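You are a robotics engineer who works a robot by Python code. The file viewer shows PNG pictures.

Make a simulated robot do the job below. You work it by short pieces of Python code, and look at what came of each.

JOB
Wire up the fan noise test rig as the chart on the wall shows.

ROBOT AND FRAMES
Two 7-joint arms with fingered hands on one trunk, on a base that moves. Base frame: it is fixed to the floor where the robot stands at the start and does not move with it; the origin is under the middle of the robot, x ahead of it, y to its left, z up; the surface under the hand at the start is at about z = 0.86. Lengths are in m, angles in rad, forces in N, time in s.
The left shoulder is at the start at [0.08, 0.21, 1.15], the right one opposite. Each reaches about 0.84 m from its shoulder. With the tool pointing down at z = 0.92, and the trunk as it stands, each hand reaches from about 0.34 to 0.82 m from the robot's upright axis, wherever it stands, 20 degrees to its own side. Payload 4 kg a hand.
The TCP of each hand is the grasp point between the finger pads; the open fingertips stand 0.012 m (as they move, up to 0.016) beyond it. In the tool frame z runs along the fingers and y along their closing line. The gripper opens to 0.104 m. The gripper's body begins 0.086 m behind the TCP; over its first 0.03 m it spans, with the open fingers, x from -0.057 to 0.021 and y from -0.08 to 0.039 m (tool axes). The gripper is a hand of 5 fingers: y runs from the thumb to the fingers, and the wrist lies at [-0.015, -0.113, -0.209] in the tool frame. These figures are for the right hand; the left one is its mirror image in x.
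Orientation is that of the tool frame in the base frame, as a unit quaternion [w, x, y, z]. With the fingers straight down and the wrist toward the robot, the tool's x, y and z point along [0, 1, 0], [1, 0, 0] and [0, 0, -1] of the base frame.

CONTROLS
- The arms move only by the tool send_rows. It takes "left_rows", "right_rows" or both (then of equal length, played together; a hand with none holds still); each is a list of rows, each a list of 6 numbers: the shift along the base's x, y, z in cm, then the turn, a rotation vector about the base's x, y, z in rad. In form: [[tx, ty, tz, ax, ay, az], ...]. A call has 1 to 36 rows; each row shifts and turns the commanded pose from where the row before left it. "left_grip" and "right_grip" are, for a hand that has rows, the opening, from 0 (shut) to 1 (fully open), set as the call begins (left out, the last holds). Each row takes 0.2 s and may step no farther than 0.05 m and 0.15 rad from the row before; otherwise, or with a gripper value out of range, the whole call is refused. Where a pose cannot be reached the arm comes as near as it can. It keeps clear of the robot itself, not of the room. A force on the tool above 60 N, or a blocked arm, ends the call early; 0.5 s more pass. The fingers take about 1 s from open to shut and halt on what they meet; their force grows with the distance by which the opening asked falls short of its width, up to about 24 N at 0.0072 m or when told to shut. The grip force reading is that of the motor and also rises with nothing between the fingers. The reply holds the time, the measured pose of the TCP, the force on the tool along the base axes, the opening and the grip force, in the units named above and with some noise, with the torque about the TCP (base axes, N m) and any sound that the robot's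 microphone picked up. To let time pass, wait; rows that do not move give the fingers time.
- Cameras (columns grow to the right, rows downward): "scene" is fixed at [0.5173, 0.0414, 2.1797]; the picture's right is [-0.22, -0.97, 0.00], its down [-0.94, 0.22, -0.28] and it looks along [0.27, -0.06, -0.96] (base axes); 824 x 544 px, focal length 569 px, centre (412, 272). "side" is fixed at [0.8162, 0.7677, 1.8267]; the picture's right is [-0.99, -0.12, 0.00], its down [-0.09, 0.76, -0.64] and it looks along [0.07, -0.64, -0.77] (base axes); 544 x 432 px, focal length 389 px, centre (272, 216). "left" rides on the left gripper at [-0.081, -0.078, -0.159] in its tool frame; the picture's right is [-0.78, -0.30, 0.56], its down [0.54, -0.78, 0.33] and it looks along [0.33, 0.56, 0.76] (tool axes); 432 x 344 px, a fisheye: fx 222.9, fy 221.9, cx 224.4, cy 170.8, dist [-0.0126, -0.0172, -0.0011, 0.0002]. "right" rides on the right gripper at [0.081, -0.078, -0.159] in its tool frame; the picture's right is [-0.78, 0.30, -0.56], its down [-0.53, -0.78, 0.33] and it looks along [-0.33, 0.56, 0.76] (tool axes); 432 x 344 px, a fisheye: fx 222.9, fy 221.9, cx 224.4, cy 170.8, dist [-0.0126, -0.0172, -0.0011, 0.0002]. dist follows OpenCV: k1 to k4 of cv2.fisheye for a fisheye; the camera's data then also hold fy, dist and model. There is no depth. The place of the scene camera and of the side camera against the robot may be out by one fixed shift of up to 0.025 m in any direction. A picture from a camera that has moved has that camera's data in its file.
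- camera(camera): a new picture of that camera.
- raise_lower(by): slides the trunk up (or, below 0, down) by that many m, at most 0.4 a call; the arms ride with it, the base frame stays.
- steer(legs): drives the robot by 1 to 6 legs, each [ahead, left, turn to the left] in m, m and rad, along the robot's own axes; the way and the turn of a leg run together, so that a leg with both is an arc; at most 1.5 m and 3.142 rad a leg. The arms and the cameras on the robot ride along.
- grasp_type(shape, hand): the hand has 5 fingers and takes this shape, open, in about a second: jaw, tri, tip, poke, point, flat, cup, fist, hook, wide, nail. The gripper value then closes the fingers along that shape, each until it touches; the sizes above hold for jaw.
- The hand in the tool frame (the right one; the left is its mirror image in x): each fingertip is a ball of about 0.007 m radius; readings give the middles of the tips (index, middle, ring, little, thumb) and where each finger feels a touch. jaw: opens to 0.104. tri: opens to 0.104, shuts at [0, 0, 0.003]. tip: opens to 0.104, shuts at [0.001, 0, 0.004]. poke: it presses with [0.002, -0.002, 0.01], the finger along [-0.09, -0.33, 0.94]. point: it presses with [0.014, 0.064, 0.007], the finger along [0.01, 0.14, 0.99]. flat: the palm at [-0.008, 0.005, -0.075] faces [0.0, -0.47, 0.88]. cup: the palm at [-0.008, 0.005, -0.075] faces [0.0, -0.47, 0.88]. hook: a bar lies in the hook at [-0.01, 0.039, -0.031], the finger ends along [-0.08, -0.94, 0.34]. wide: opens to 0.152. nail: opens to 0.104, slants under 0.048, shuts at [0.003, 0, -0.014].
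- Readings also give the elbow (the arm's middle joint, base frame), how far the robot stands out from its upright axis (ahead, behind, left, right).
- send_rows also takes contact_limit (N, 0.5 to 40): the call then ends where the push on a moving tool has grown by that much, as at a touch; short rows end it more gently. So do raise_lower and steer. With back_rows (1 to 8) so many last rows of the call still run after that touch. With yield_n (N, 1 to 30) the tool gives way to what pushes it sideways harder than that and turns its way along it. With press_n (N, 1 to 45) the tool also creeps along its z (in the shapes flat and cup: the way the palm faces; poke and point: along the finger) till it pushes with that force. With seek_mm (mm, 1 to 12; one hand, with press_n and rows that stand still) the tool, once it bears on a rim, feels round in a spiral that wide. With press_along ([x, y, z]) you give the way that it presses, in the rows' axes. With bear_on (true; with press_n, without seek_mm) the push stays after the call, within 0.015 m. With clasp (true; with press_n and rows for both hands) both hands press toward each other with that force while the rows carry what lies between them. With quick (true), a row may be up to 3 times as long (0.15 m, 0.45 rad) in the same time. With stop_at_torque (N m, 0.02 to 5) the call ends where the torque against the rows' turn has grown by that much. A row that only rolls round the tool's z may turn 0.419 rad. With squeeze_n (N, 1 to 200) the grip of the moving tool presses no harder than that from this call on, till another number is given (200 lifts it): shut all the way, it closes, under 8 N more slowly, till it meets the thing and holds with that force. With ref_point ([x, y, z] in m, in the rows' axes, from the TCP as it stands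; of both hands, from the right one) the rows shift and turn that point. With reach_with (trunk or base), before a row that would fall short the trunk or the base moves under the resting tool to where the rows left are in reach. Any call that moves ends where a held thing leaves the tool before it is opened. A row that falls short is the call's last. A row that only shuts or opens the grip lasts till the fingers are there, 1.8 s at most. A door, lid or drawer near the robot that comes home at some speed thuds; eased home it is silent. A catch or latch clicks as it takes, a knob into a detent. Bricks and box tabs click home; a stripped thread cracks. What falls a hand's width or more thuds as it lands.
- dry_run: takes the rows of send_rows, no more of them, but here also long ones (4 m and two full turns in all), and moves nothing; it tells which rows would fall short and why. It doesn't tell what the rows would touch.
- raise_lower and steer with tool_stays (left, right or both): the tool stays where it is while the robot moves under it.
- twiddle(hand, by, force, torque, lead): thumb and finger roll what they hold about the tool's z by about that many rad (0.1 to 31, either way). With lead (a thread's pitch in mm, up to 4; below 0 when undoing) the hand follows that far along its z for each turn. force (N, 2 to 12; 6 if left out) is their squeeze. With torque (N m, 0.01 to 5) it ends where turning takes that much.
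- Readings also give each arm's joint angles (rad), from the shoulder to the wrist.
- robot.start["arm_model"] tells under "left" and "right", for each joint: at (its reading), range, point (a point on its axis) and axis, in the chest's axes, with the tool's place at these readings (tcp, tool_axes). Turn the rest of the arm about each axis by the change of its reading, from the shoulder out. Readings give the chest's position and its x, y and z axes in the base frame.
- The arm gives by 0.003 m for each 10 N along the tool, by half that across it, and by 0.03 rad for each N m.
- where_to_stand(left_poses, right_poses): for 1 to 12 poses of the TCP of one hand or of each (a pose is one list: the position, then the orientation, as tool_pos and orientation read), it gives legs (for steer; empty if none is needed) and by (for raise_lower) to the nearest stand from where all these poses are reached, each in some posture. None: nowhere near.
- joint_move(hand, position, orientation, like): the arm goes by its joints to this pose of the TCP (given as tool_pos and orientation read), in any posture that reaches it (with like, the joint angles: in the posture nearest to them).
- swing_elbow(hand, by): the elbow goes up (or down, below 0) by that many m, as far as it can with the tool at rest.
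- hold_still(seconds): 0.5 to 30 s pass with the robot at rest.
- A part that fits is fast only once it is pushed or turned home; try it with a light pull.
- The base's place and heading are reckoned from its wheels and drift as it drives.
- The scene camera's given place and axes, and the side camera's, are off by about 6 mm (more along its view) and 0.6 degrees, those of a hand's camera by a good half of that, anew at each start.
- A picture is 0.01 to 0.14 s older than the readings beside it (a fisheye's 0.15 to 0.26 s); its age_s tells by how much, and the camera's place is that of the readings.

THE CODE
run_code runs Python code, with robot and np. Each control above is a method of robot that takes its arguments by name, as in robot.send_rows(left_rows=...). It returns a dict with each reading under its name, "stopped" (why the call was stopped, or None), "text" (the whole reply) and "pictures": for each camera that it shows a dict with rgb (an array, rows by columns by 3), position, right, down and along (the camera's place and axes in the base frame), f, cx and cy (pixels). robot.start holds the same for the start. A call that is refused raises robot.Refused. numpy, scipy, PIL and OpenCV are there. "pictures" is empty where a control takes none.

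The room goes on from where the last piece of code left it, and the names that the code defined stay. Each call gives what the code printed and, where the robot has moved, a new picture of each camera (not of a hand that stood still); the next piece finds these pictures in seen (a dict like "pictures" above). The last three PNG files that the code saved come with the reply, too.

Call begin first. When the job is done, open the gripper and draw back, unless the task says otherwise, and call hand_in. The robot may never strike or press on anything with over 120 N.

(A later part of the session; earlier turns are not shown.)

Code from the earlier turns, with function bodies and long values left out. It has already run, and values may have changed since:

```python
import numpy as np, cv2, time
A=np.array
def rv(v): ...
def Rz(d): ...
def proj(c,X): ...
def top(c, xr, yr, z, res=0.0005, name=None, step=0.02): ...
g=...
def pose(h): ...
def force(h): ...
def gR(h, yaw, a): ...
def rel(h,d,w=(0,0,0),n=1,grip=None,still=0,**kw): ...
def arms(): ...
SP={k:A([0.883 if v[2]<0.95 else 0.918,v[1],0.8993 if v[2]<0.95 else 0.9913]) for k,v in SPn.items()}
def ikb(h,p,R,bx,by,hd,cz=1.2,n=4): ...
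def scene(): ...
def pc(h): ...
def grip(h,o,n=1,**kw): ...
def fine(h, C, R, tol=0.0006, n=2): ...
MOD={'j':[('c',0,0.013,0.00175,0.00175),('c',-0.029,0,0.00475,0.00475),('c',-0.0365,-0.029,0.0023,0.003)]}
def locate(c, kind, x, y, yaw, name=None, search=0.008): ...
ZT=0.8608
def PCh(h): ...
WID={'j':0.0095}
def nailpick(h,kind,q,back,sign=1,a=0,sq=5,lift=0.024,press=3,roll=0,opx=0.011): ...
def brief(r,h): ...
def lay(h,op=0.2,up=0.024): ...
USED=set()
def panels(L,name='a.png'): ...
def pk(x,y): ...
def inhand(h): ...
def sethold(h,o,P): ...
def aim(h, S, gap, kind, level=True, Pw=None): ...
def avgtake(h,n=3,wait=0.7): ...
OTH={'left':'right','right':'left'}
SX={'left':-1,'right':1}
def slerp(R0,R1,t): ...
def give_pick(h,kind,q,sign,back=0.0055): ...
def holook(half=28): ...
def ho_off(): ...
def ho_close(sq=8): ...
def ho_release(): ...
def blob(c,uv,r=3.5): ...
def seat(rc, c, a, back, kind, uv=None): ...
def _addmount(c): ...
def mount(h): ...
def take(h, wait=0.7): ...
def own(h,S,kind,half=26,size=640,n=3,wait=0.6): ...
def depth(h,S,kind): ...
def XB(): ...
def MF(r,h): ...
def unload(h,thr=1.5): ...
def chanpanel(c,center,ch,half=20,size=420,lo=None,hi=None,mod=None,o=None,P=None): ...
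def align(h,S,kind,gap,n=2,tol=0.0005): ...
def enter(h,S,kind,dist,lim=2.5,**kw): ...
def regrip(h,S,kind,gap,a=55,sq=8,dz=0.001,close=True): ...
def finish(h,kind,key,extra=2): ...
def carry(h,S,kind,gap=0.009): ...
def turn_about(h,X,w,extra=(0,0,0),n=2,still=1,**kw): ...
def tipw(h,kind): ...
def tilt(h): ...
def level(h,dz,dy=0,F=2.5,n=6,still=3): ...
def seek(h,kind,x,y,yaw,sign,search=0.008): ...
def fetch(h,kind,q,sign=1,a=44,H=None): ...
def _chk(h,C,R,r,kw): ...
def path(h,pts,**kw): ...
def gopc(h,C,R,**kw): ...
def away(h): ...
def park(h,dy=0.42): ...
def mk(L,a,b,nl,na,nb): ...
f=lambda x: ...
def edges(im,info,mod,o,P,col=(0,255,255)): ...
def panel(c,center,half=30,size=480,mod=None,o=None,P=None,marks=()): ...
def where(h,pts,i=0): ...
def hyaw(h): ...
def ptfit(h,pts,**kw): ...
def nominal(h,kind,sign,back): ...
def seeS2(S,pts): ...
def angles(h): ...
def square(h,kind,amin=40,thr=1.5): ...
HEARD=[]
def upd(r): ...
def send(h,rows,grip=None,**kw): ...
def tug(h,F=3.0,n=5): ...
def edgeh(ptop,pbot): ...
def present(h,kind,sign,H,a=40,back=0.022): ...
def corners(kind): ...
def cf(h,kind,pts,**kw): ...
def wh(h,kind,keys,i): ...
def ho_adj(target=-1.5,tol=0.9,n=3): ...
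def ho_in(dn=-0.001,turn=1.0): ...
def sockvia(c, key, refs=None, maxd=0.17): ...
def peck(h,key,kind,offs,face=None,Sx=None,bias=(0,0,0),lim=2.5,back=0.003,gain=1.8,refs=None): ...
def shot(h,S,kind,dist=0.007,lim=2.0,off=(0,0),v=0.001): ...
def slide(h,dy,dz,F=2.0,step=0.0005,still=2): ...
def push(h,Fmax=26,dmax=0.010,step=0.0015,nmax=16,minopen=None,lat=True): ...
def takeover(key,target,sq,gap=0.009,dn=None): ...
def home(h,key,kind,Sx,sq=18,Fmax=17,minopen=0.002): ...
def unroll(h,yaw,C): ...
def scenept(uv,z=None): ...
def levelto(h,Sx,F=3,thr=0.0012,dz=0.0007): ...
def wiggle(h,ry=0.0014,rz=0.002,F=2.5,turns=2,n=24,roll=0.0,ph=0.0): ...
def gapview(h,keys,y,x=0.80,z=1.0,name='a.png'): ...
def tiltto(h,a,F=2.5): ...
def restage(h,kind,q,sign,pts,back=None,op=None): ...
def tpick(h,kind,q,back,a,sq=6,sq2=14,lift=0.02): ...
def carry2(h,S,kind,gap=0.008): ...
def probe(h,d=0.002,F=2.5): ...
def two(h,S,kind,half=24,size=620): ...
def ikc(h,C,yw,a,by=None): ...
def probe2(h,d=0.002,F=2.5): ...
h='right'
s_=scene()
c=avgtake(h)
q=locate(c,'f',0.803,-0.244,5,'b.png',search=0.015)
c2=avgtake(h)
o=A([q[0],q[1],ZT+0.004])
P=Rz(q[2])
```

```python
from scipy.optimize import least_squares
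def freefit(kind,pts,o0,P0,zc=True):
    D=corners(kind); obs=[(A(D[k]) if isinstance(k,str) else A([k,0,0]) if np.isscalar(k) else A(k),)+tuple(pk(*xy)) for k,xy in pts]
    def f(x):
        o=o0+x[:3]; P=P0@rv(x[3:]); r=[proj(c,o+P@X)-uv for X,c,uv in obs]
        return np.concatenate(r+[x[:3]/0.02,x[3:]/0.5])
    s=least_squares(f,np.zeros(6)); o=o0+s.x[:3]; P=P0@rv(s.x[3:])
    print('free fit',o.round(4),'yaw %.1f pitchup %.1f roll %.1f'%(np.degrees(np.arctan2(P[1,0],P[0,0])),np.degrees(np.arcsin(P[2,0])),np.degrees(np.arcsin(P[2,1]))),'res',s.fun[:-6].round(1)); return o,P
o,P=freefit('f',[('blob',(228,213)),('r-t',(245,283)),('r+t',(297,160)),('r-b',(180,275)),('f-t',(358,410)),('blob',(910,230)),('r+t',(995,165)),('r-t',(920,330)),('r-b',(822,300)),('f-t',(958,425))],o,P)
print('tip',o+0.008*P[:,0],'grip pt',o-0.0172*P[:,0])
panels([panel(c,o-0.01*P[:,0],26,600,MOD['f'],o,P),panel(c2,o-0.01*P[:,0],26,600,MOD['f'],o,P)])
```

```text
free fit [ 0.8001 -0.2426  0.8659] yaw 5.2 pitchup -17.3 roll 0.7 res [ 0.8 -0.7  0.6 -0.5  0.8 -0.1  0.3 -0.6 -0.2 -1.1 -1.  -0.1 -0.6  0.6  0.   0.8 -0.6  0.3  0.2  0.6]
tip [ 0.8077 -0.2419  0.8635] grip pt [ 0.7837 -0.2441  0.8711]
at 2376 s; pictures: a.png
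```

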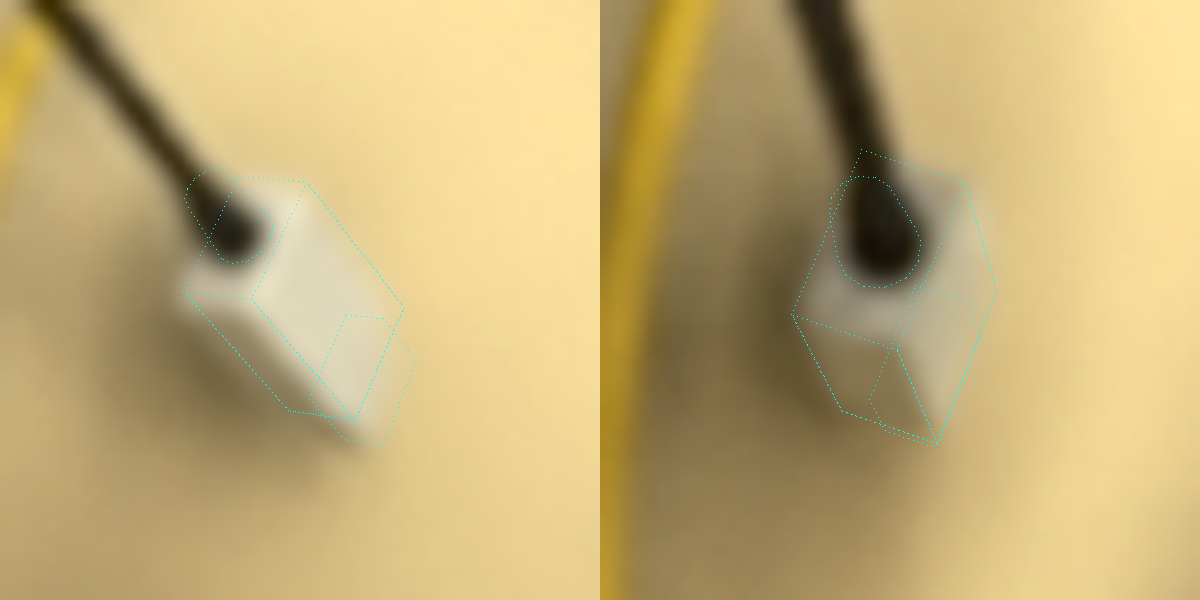

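```python
yw=np.degrees(np.arctan2(P[1,0],P[0,0])); R=gR(h,yw,44); C=o-0.0168*P[:,0]+0.0025*P[:,2]+0.001*P[:,1]
gopc(h,C+[0,0,0.025],R,grip=(WID['f']+0.011)/0.104,step=0.012); gopc(h,C,R,step=0.006); fine(h,C,R)
ca=take(h); print(((pc(h)-C)*1e3).round(1),force(h).round(1))
r=grip(h,0,5,squeeze_n=6); brief(r,h); cb=take(h)
panels([panel(ca,o-0.01*P[:,0],26,600,MOD['f'],o,P),panel(cb,o-0.01*P[:,0],26,600,MOD['f'],o,P)])
```

```text
[ 0.3 -0.6  1. ] [0.4 1.3 0.3]
  tipz 0.8736 0.8744 open 0.0093 gf 6.0 F [ 0.1  0.7 -0.7] touch i[  2.    6.4 -11. ] t[  2.   -7.9 -13.5]
at 2386 s; pictures: scene, right, side, a.png
```

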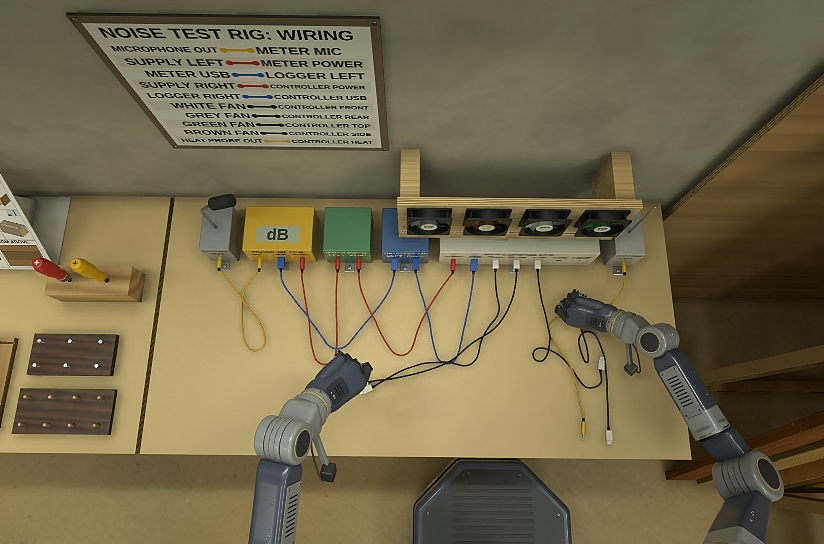

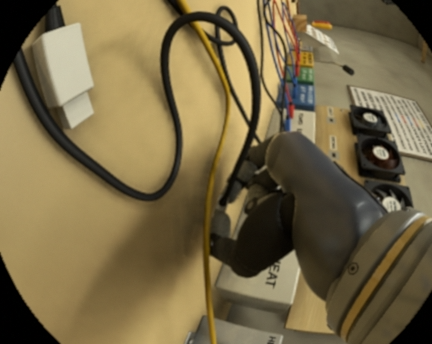

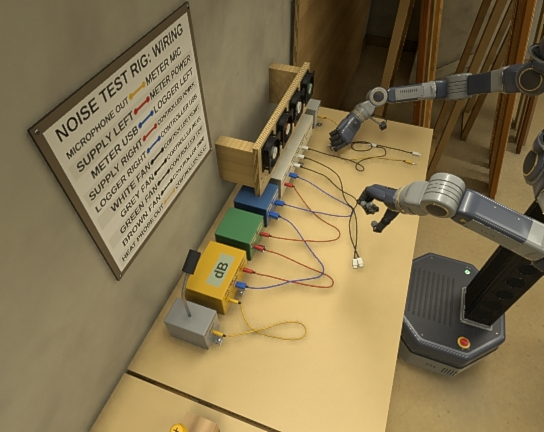

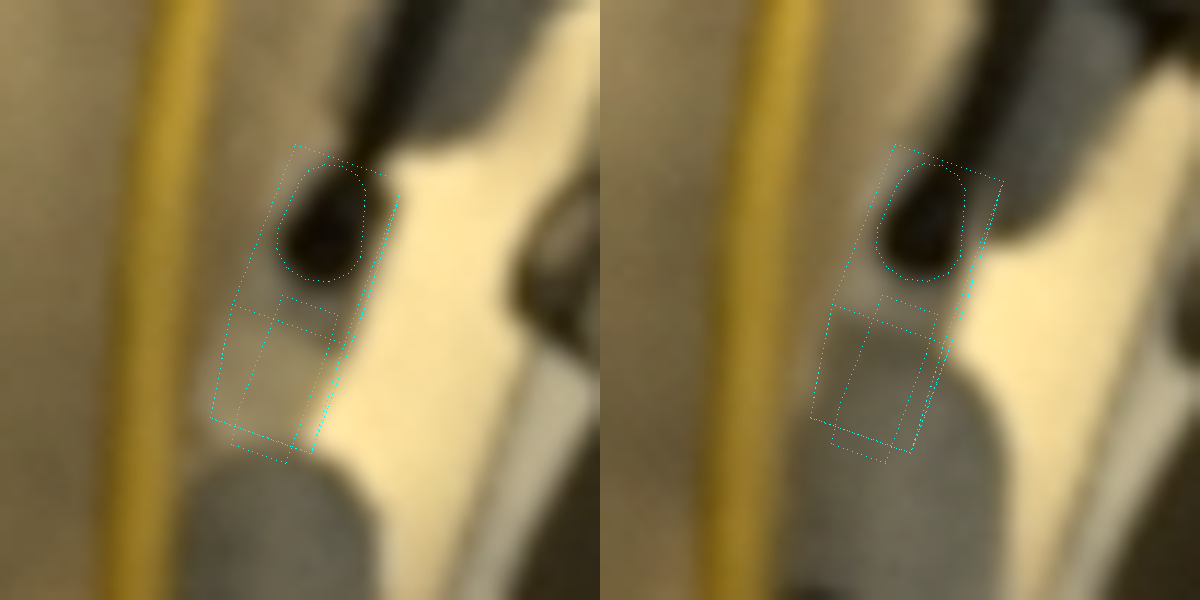

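```python
sethold(h,o,P); p0=pc(h)
r=rel(h,[0.0006,0,-0.003],n=3,still=6,press_n=2.5,press_along=[0,0,-1.]); brief(r,h); print(((pc(h)-p0)*1e3).round(1),pc(h))
P1=Rz(yw); o1=A([*(pc(h)+0.0168*P1[:,0]-0.002*P1[:,1])[:2],ZT+0.004]); sethold(h,o1,P1); print('axis from pinch',(P1.T@(o1-pc(h))*1e3).round(1))
cb=take(h)
r=rel(h,[0,0,0.02],n=4); r=grip(h,0,2,squeeze_n=14); brief(r,h)
S=SP['cSIDE']; Ct,Rt=aim(h,S,0.008,'f')
co=carry2(h,S,'f'); Sx=sockvia(co,'cSIDE'); print(((Sx-S)*1e3).round(1)); wh(h,'f',['blob','r+t','r-t','r+b','r-b','f+t'],0)
```

```text
tipz 0.8682 0.8696 open 0.0094 gf 5.7 F [0.2 0.5 3.1] touch i[  0.9   5.9 -10.9] t[  1.6  -9.  -14.2]
[ 0.9  2.2 -5.4] [ 0.7861 -0.2414  0.869 ]
axis from pinch [16.8 -2.  -4.2]
  tipz 0.8827 0.8887 open 0.0076 gf 13.8 F [0.3 0.2 0.1] touch i[  9.1   4.3 -10.1] t[ 5.9 -9.9 -9.4]
tip-socket mm [-5.8 -1.2  0. ]
  tipz 0.9010 0.9002 open 0.0062 gf 13.8 F [ 1.1 -0.2  0.1] touch i[  4.5   4.7 -11.3] t[  4.3  -9.  -11.8]
[ 0.  -0.9  0.1]
0 {'blob': (287, 221), 'r+t': (380, 158), 'r-t': (318, 332), 'r+b': (266, 136), 'r-b': (201, 308), 'f+t': (430, 310)}
at 2393 s; pictures: scene, right, side, a.png
```

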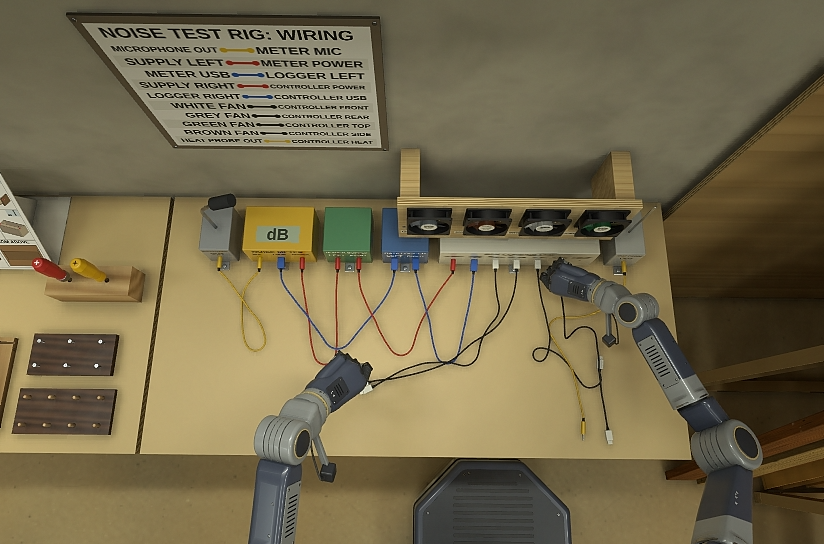

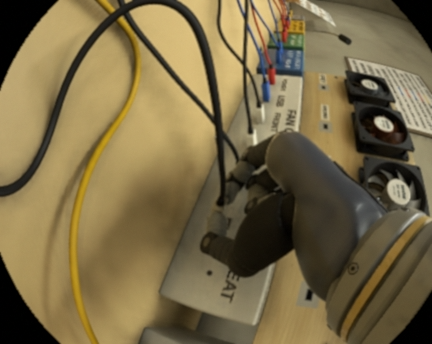

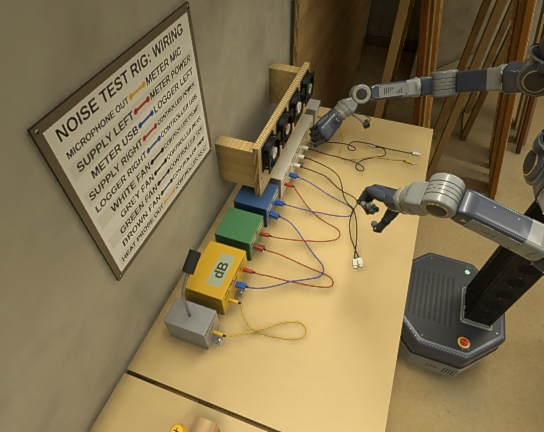

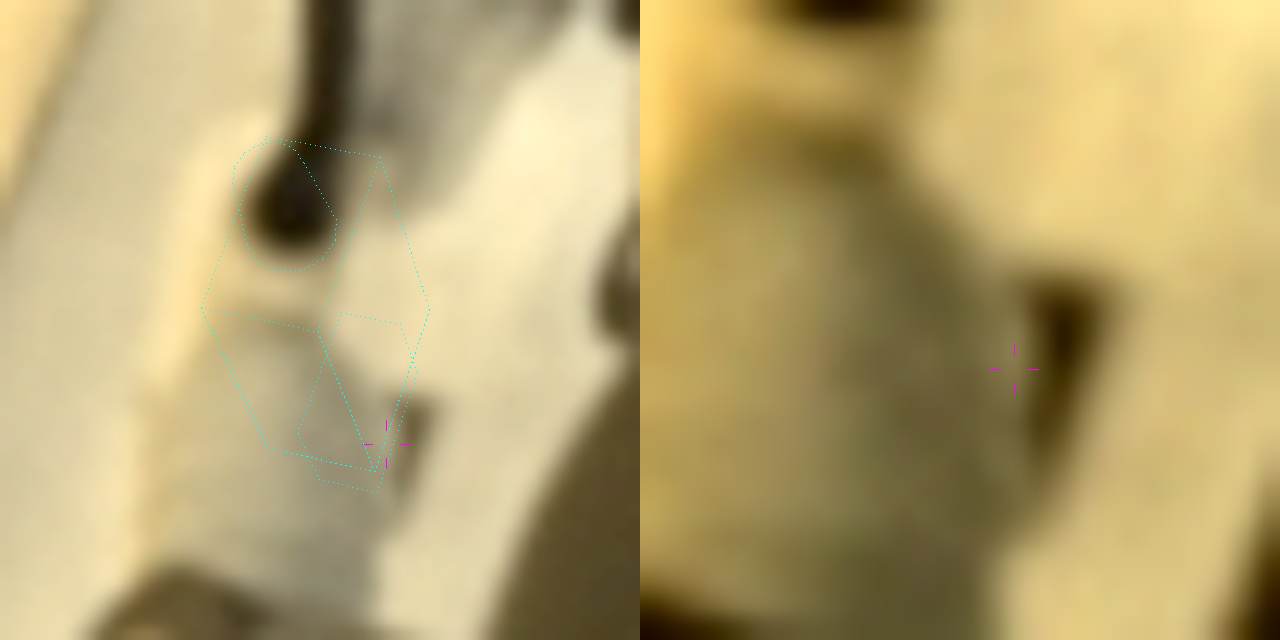

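```python
def inspect2(h,kind,C,roll=45,lpos=None,lyaw=60):
    s=SX[h]; R0=pose(h)[1]; ot=OTH[h]
    gopc(h,pc(h)+[-0.05,0,0.02],R0,step=0.015)
    gopc(h,C,rv(A([np.radians(roll*s),0,0]))@R0,step=0.015,astep=0.08); brief(g.st,h)
    gopc(ot,A(C)+[0.0,0.17*s,0.02] if lpos is None else lpos,gR(ot,lyaw*s,0),step=0.035,astep=0.14)
    return look2(h,kind)
def look2(h,kind,half=(26,28)):
    cr=avgtake(h); cl=avgtake(OTH[h],wait=0); o,P=inhand(h); g.c2=(cr,cl)
    panels([panel(cr,o-0.008*P[:,0],half[0],620,MOD[kind],o,P),panel(cl,o-0.008*P[:,0],half[1],620,MOD[kind],o,P)]); return cr,cl
cr,cl=inspect2(h,'f',(0.74,-0.25,0.97),roll=55)
for i in (0,1): wh(h,'f',['blob','r+t','r-t','r+b','r-b','f+t','f+b','n+t','n-t'],i)
```

```text
low elbow [ 0.3319 -0.4552  0.9577]
  tipz 0.9797 0.9608 open 0.0067 gf 14.1 F [-0.4 -0.3 -0.2] touch i[  2.2   5.  -12.7] t[  3.4  -8.7 -12.1]
0 {'blob': (278, 214), 'r+t': (368, 153), 'r-t': (308, 322), 'r+b': (258, 132), 'r-b': (195, 298), 'f+t': (416, 301), 'f+b': (315, 280), 'n+t': (404, 362), 'n-t': (365, 477)}
1 {'blob': (1074, 341), 'r+t': (1039, 286), 'r-t': (1093, 310), 'r+b': (1026, 368), 'r-b': (1081, 388), 'f+t': (840, 251), 'f+b': (828, 329), 'n+t': (775, 259), 'n-t': (824, 276)}
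at 2402 s; pictures: scene, right, left, side, a.png
```

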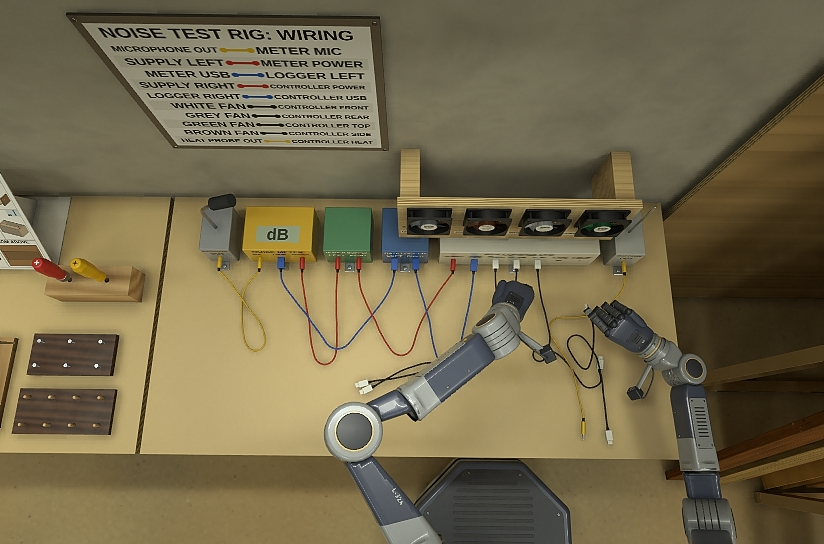

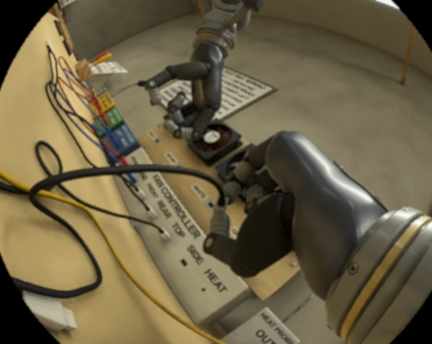

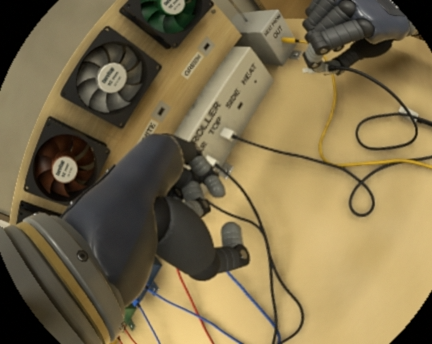

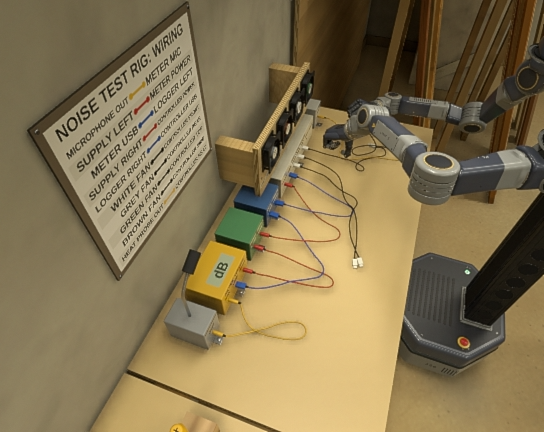

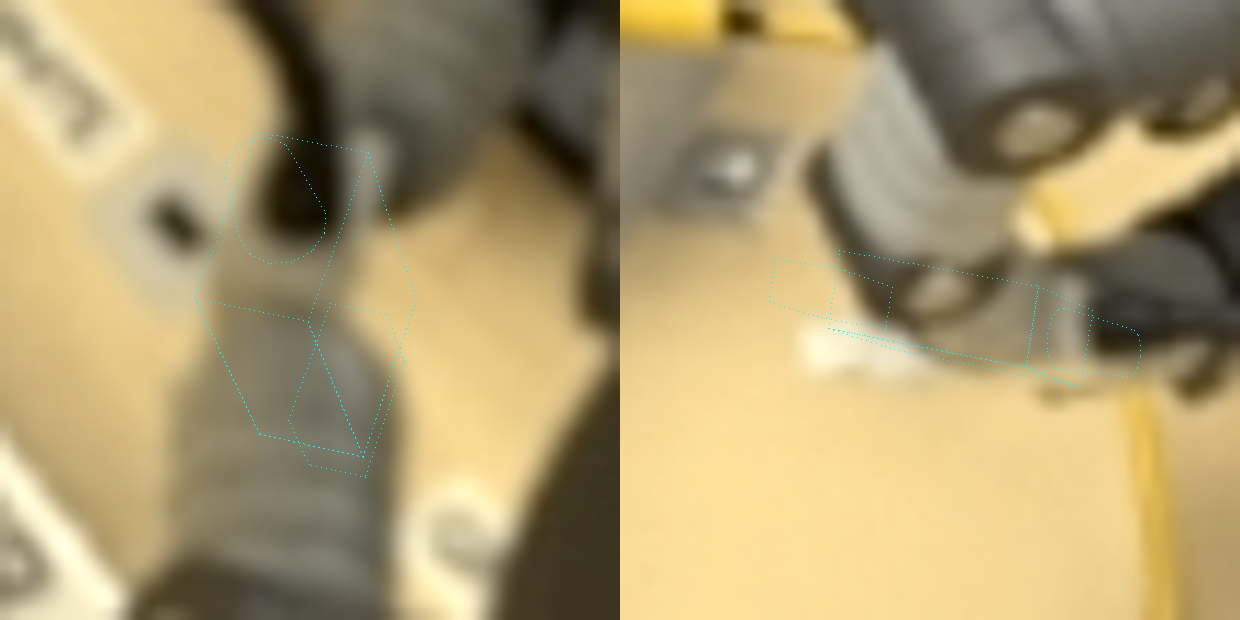

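```python
oo,PP=inhand(h); Xp=oo-0.0168*PP[:,0]; Rw=rv(PP[:,1]*np.radians(16)); sethold(h,Xp+Rw@(oo-Xp),Rw@PP)
for i in (0,1): wh(h,'f',['blob','r+t','r-t','r+b','r-b','f+t','f+b','n+t','n+b','n-t','n-b'],i)
cf(h,'f',[('blob',(303,205)),('r+t',(385,135)),('r-b',(215,295)),('n+t',(800,330)),('n+b',(802,372)),('blob',(1100,318))],sp=(0.003,0.002,0.003),sa=(8,6))
oo,PP=inhand(h); print('pinch in plug',(PP.T@(pc(h)-oo)*1e3).round(1))
panels([panel(cr,oo-0.008*PP[:,0],26,620,MOD['f'],oo,PP),panel(cl,oo-0.008*PP[:,0],28,620,MOD['f'],oo,PP)])
Ct,Rt=aim(h,S,0.008,'f'); print('tilt at aim',np.degrees(np.arcsin(Rt[0,2])),ikb(h,Ct-Rt@PCh(h),Rt,0.145,-0.125,0,cz=1.215))
```

```text
0 {'blob': (303, 220), 'r+t': (387, 165), 'r-t': (328, 334), 'r+b': (275, 129), 'r-b': (212, 296), 'f+t': (357, 291), 'f+b': (255, 258), 'n+t': (319, 343), 'n+b': (263, 324), 'n-t': (278, 456), 'n-b': (222, 437)}
1 {'blob': (1075, 324), 'r+t': (1028, 272), 'r-t': (1083, 297), 'r+b': (1037, 355), 'r-b': (1091, 376), 'f+t': (829, 296), 'f+b': (837, 375), 'n+t': (769, 325), 'n+b': (773, 369), 'n-t': (817, 340), 'n-b': (822, 382)}
pt fit shift [-3.  -0.3 -0.1] pitch,yaw,roll [ 0.3  0.3 -5.3] res px [ 0.1  0.  -0.2  0.6  0.4 -0.5 -0.4 -0.1 -0.   0.1  0.4  0.4]
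pinch in plug [-15.    1.9   4.3]
tilt at aim 60.219147242319124 (0.99, array([ 0.46,  0.84, -1.08,  1.03,  1.49, -0.44, -2.02]), array([ 0.42, -0.45,  1.  ]))
at 2402 s; pictures: a.png
```

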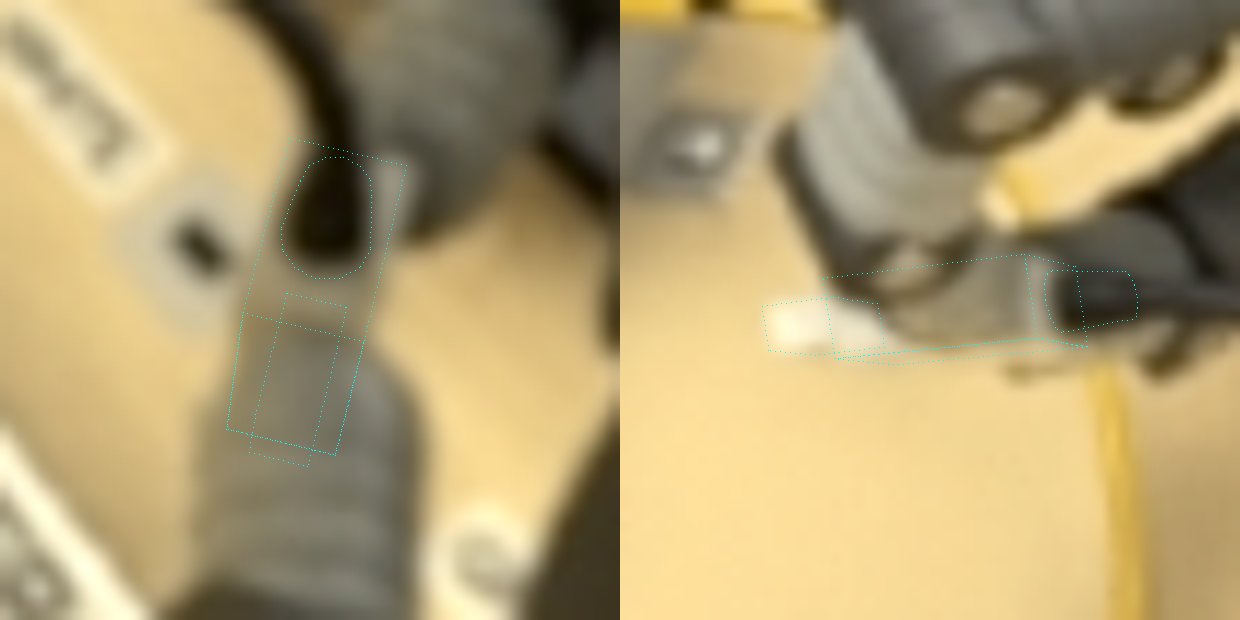

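```python
gopc('left',(0.62,0.15,1.06),gR('left',40,15),step=0.04,astep=0.14)
gopc(h,(0.79,-0.22,0.925),Rt,step=0.015,astep=0.08); co=carry2(h,S,'f'); Sx=sockvia(co,'cSIDE'); print(((Sx-S)*1e3).round(1), angles(h)); wh(h,'f',['blob','r+t','r-t','r+b','r-b','f+t'],0); print(co['position'])
```

```text
tip-socket mm [-9.6 -1.5 -0.2]
  tipz 0.9017 0.9021 open 0.0070 gf 13.9 F [-0.   0.9  0.9] touch i[  1.1   4.9 -12.3] t[  2.4  -9.6 -13.1]
[ 0.  -0.1  0.2] [ 0.1 -0.2 -0.1]
0 {'blob': (339, 236), 'r+t': (419, 171), 'r-t': (376, 353), 'r+b': (299, 142), 'r-b': (251, 323), 'f+t': (386, 303)}
[ 0.6859 -0.2812  0.9022]
at 2411 s; pictures: scene, right, left, side, a.png
```

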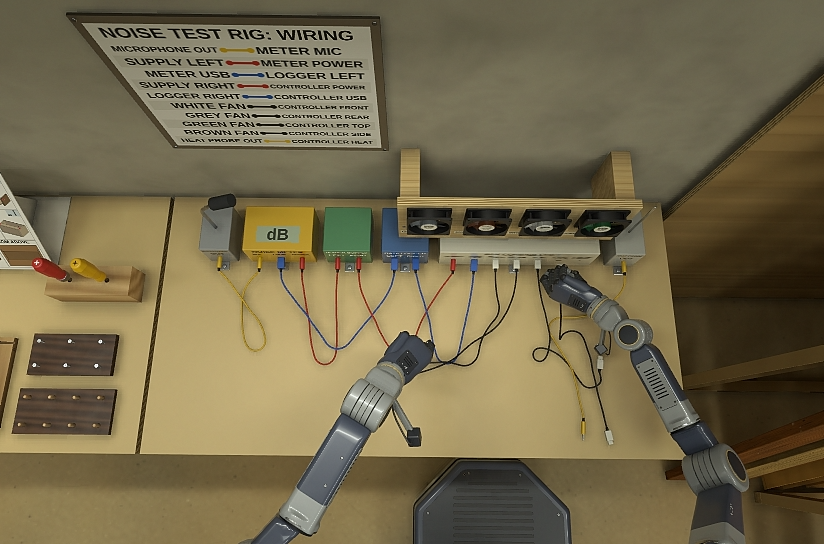

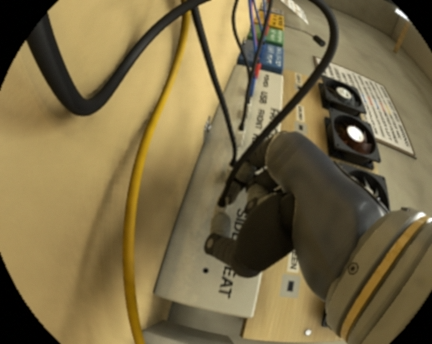

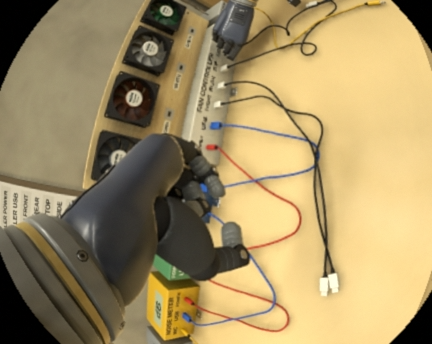

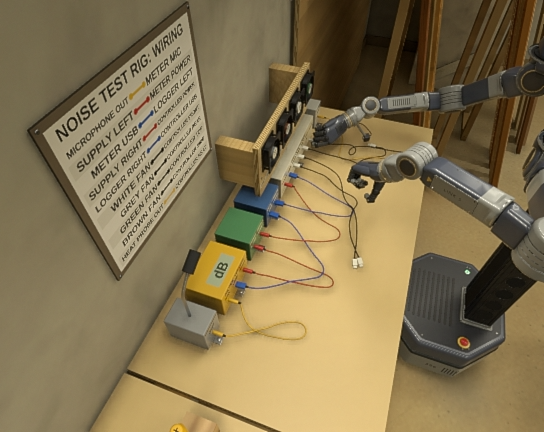

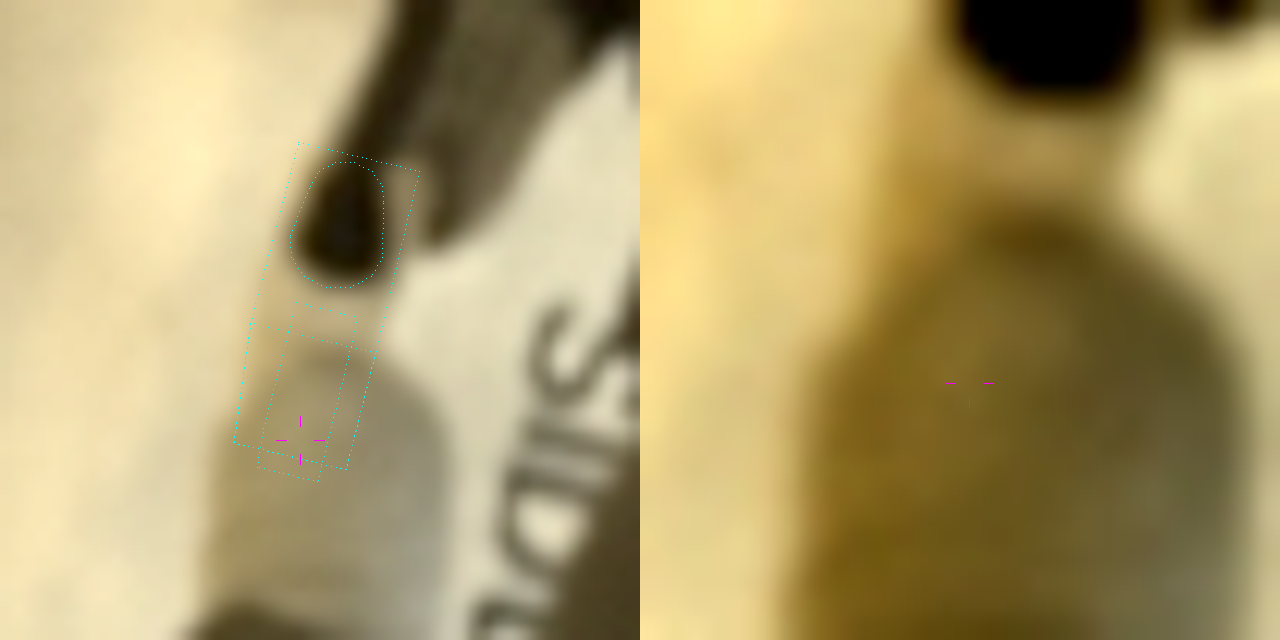

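```python
shot(h,Sx,'f'); slide(h,0,0,F=2.5,still=4); d=depth(h,Sx,'f'); print(d)
if d[0]<2.5: wiggle(h); print(depth(h,Sx,'f'))
def probe3(h,S,kind,d=0.0025,F=2.5):
    for dy,dz in ((d,0),(-2*d,0),(d,0)):
        rel(h,[0,dy,dz],n=int(abs(dy)/0.001)+1,still=3,press_n=F,press_along=XB()); print('  probe',MF(g.st,h).round(1),depth(h,S,kind))
probe3(h,Sx,'f'); co=own(h,Sx,'f')
```

```text
offset [-9.6 -1.3 -0.4]
depth [1.1 0.6 0.6] F [-0.8  0.5  0.2] touch pinch [-21.9   2.6   4.8]
slide moved [ 0.3 -0.  -0.1] F [-3.2 -0.1  0. ] None
[1.4 0.6 0.5]
wiggle moved [ 0.9 -0.6 -0.5] F [-3.   0.5  0.4] None
[ 2.3  0.  -0. ]
  probe [-2.9 -2.3  0.6] [2.5 0.4 0. ]
  probe [-2.6  2.4  0.6] [ 2.3 -0.3 -0. ]
  probe [-2.7  0.6  0.2] [ 2.3 -0.1 -0.1]
tip-socket mm [ 2.3 -0.  -0. ]
at 2426 s; pictures: scene, right, side, a.png
```

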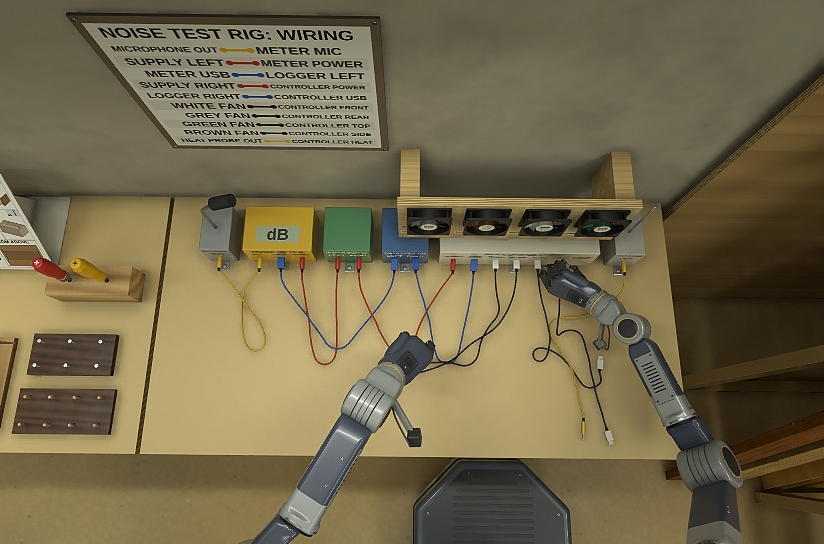

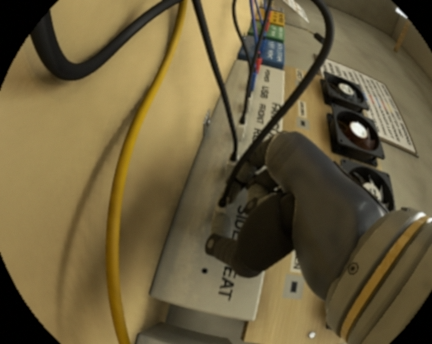

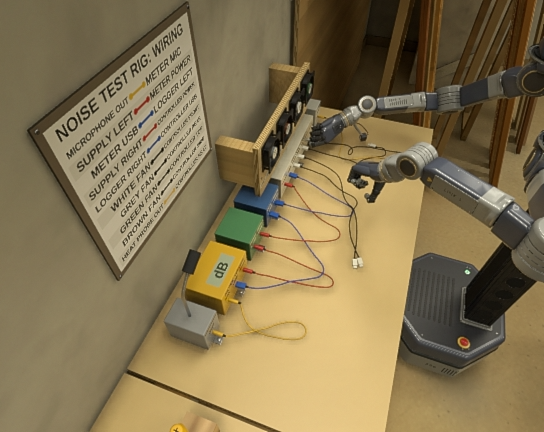

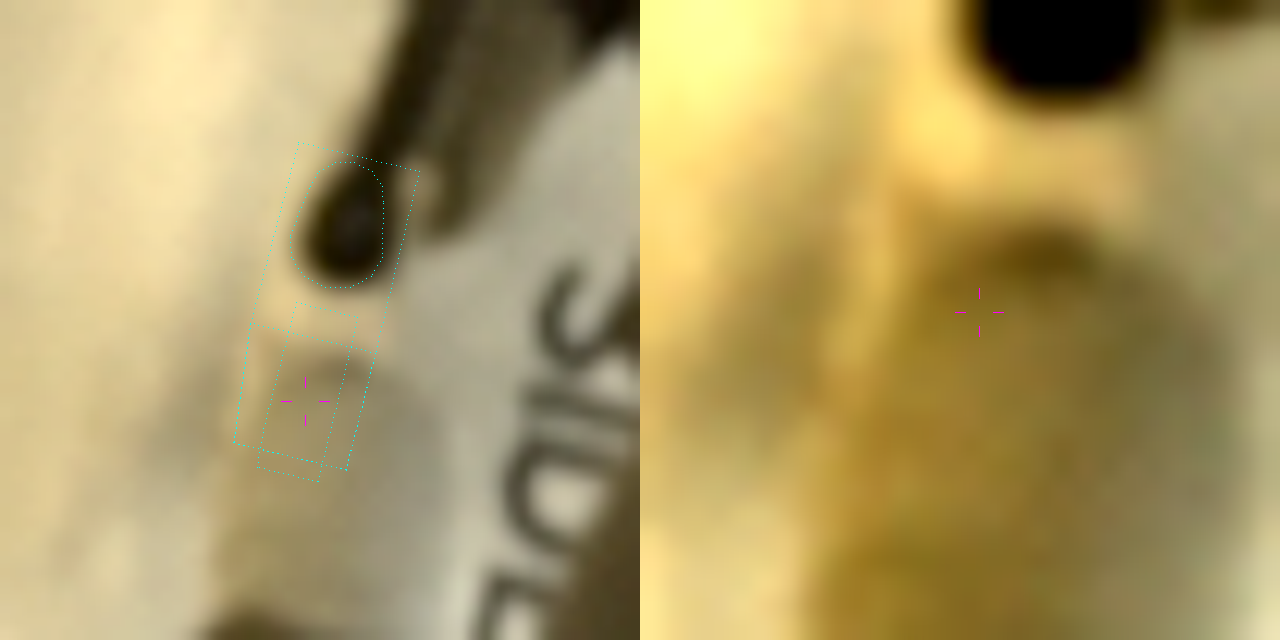

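```python
grip(h,0,1,squeeze_n=18); ok=push(h,Fmax=13,dmax=0.011,nmax=15,minopen=0.003); print(ok,((pc(h)-Sx)*1e3).round(1)); brief(g.st,h)
if ok:
    push(h,Fmax=14,dmax=0.003,nmax=1); unload(h); grip(h,(WID['f']+0.012)/0.104,3)
    r=rel(h,[-0.008,0,0.022],n=3); brief(r,h); r=rel(h,[-0.015,-0.01,0.04],[0,np.radians(15),0],n=4); brief(r,h); USED.add('cSIDE')
```

```text
push mm:N 0.4:5 0.7:7 1.9:9 2.9:10 3.2:12 3.9:14 | lat [0.9 2.4] [-1.2  2.2] open 0.0086 
False [-16.8   3.    6.6]
  tipz 0.9061 0.9050 open 0.0086 gf 17.9 F [-13.3  -1.5   2.5] touch i[ 0.5  4.9 -9.3] t[  1.2  -8.9 -10.4]
at 2433 s; pictures: scene, right, side
```

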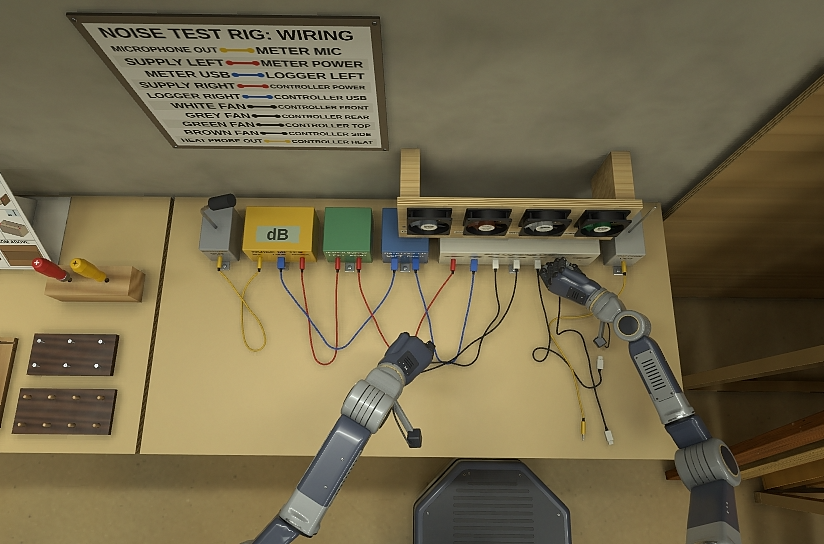

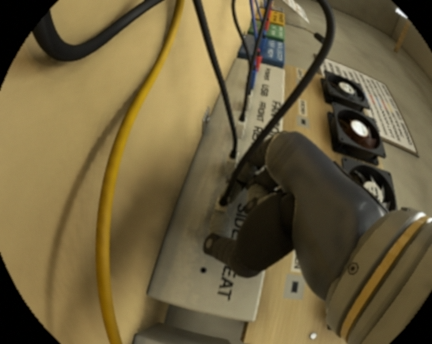

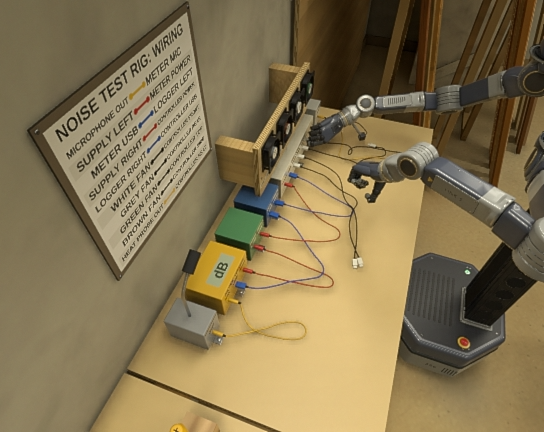

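```python
c1=avgtake(h); o1=Sx-[0.005,0,0]; pa=panel(c1,o1-[0.008,0,0],22,620,MOD['f'],o1,np.eye(3),[Sx])
unload(h,thr=3.5); print(((pc(h)-Sx)*1e3).round(1),force(h).round(1))
c2=avgtake(h); panels([pa,panel(c2,o1-[0.008,0,0],22,620,MOD['f'],o1,np.eye(3),[Sx])]); print(((sockvia(c2,'cSIDE')-Sx)*1e3).round(1))
```

```text
[-17.6   2.9   4.8] [-0.  -0.6 -0.1]
[ 0.   0.2 -0.5]
at 2436 s; pictures: scene, side, a.png
```

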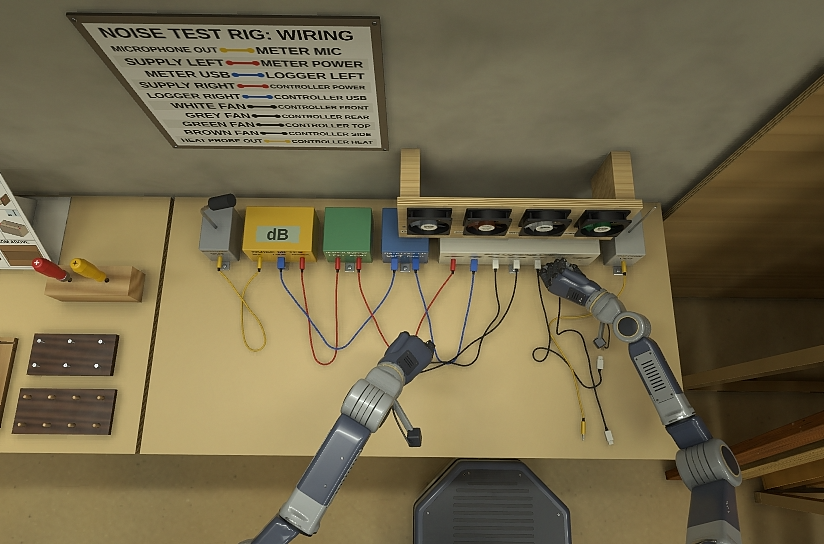

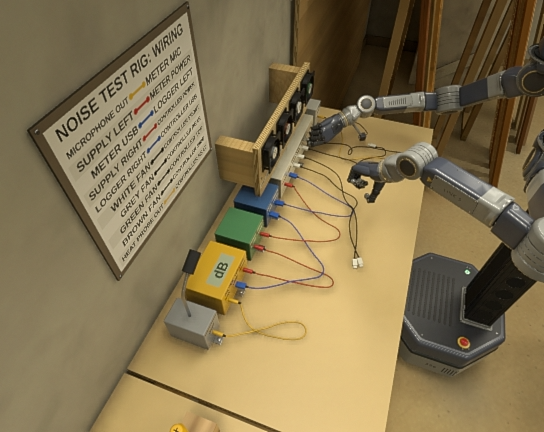

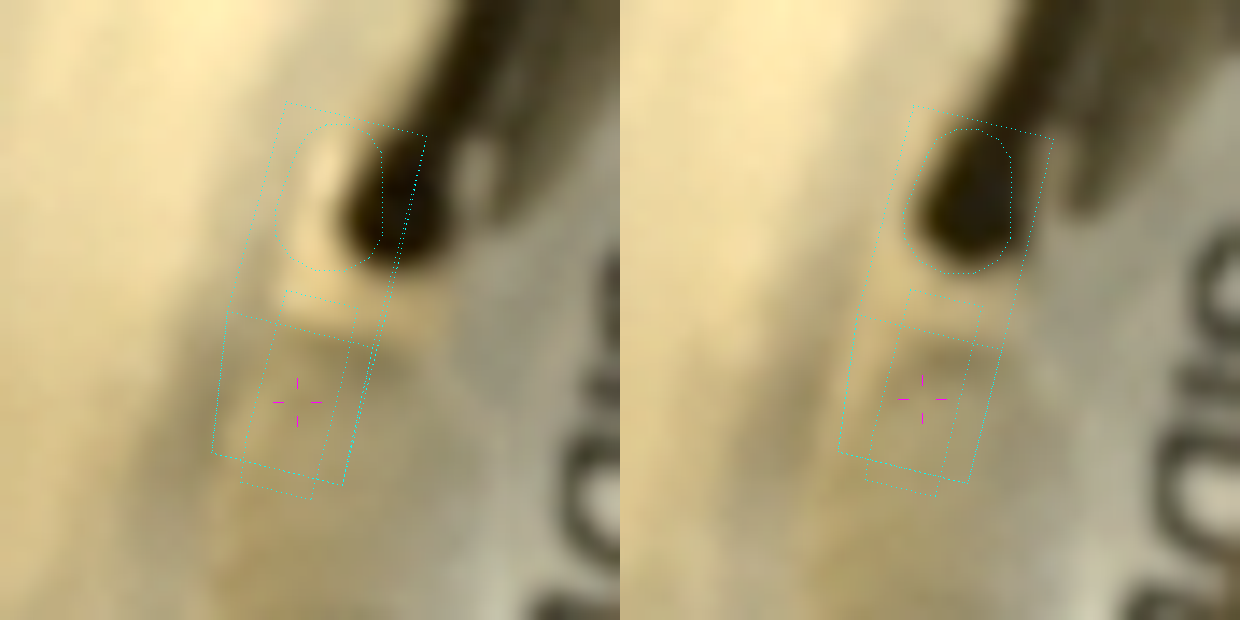

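```python
def push2(h,Fmax=15,dmax=0.008,step=0.0012,nmax=14,minopen=0.003,gain=-0.0002):
    p0=pc(h); n0=len(HEARD); F=np.zeros(3); out=[]; snapd=False; tot=np.zeros(2); knock=False
    for i in range(nmax):
        d=A([step,0,0.]); d[1:]=np.clip(np.where(abs(F[1:])>0.7,F[1:]*gain,0),-0.0005,0.0005); d[1]*=0
        if abs(tot[1]+d[2])>0.002: d[2]=0
        tot+=d[1:]
        r=rel(h,d,n=1,still=3); F=MF(r,h); d=pc(h)-p0; t=r.get(h+'_touch') or [None]*5
        out.append('%.1f:%.0f(%.1f,%.1f)'%(d[0]*1e3,-F[0],F[1],F[2])); knock=any(t[k] is not None for k in (1,2,3))
        if snapd: break
        snapd=any('snap' in l or 'click' in l for _,l in HEARD[n0:])
        if snapd and -F[0]>8: break
        if -F[0]>Fmax or d[0]>dmax or g.st[h+'_opening']<minopen or knock: break
    if not snapd:
        rel(h,[0,0,0],still=2); snapd=any('snap' in l or 'click' in l for _,l in HEARD[n0:])
    print('push mm:N',' '.join(out),'| lat',(d[1:]*1e3).round(1),'open %.4f'%g.st[h+'_opening'],'KNUCKLE' if knock else ''); return snapd
rel(h,[0.0005,-0.0004,-0.002],n=2,still=1)
ok=push2(h,Fmax=14); print(ok,((pc(h)-Sx)*1e3).round(1)); brief(g.st,h)
c2=avgtake(h); o1=Sx-[0.0 if ok else 0.005,0,0]; panels([panel(c2,o1-[0.008,0,0],22,620,MOD['f'],o1,np.eye(3),[Sx])])
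```

```text
>> heard: snap
push mm:N 0.0:2(1.8,1.8) 0.2:7(1.7,3.1) 0.1:10(1.1,4.0) 2.6:8(1.2,4.1) 3.3:8(0.6,4.3) | lat [-0.1  0.8] open 0.0087 
True [-14.2   1.6   4.8]
  tipz 0.9043 0.9038 open 0.0087 gf 17.8 F [-8.1  0.9  5.8] touch i[ 0.4  6.2 -9.7] t[  0.3  -9.3 -11.3]
at 2442 s; pictures: scene, right, side, a.png
```

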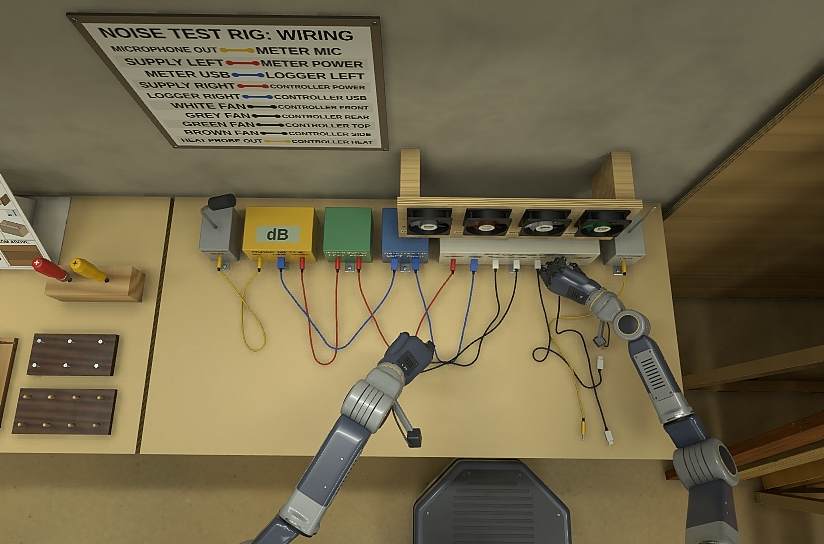

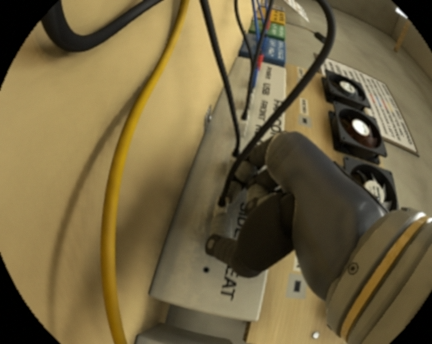

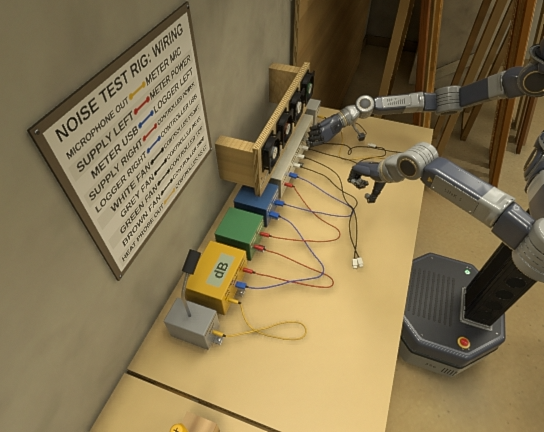

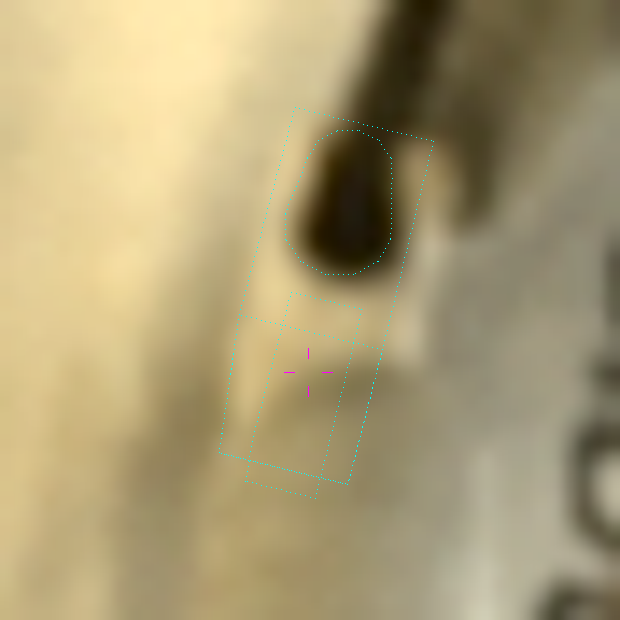

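```python
r=rel(h,[0.0012,0,0.0015],still=3); print(MF(r,h).round(1)); unload(h); grip(h,(WID['f']+0.012)/0.104,3)
r=rel(h,[-0.008,0,0.022],n=3); brief(r,h); r=rel(h,[-0.02,-0.015,0.045],[0,np.radians(12),0],n=4); brief(r,h); USED.add('cSIDE')
gopc(h,(0.72,-0.30,1.05),gR(h,-10,35),step=0.03); park('right',0.40)
top(scene(),(0.42,0.96),(-0.5,0.4),ZT+0.004,res=0.0008,name='a.png',step=0.05)
```

```text
[-9.4  0.7  4. ]
  tipz 0.9251 0.9224 open 0.0258 gf 0.0 F [ 0.2  0.6 -0.2] touch -
  tipz 0.9722 0.9697 open 0.0258 gf 0.1 F [ 0.1 -0.3 -0.5] touch -
at 2453 s; pictures: scene, right, side, a.png
```

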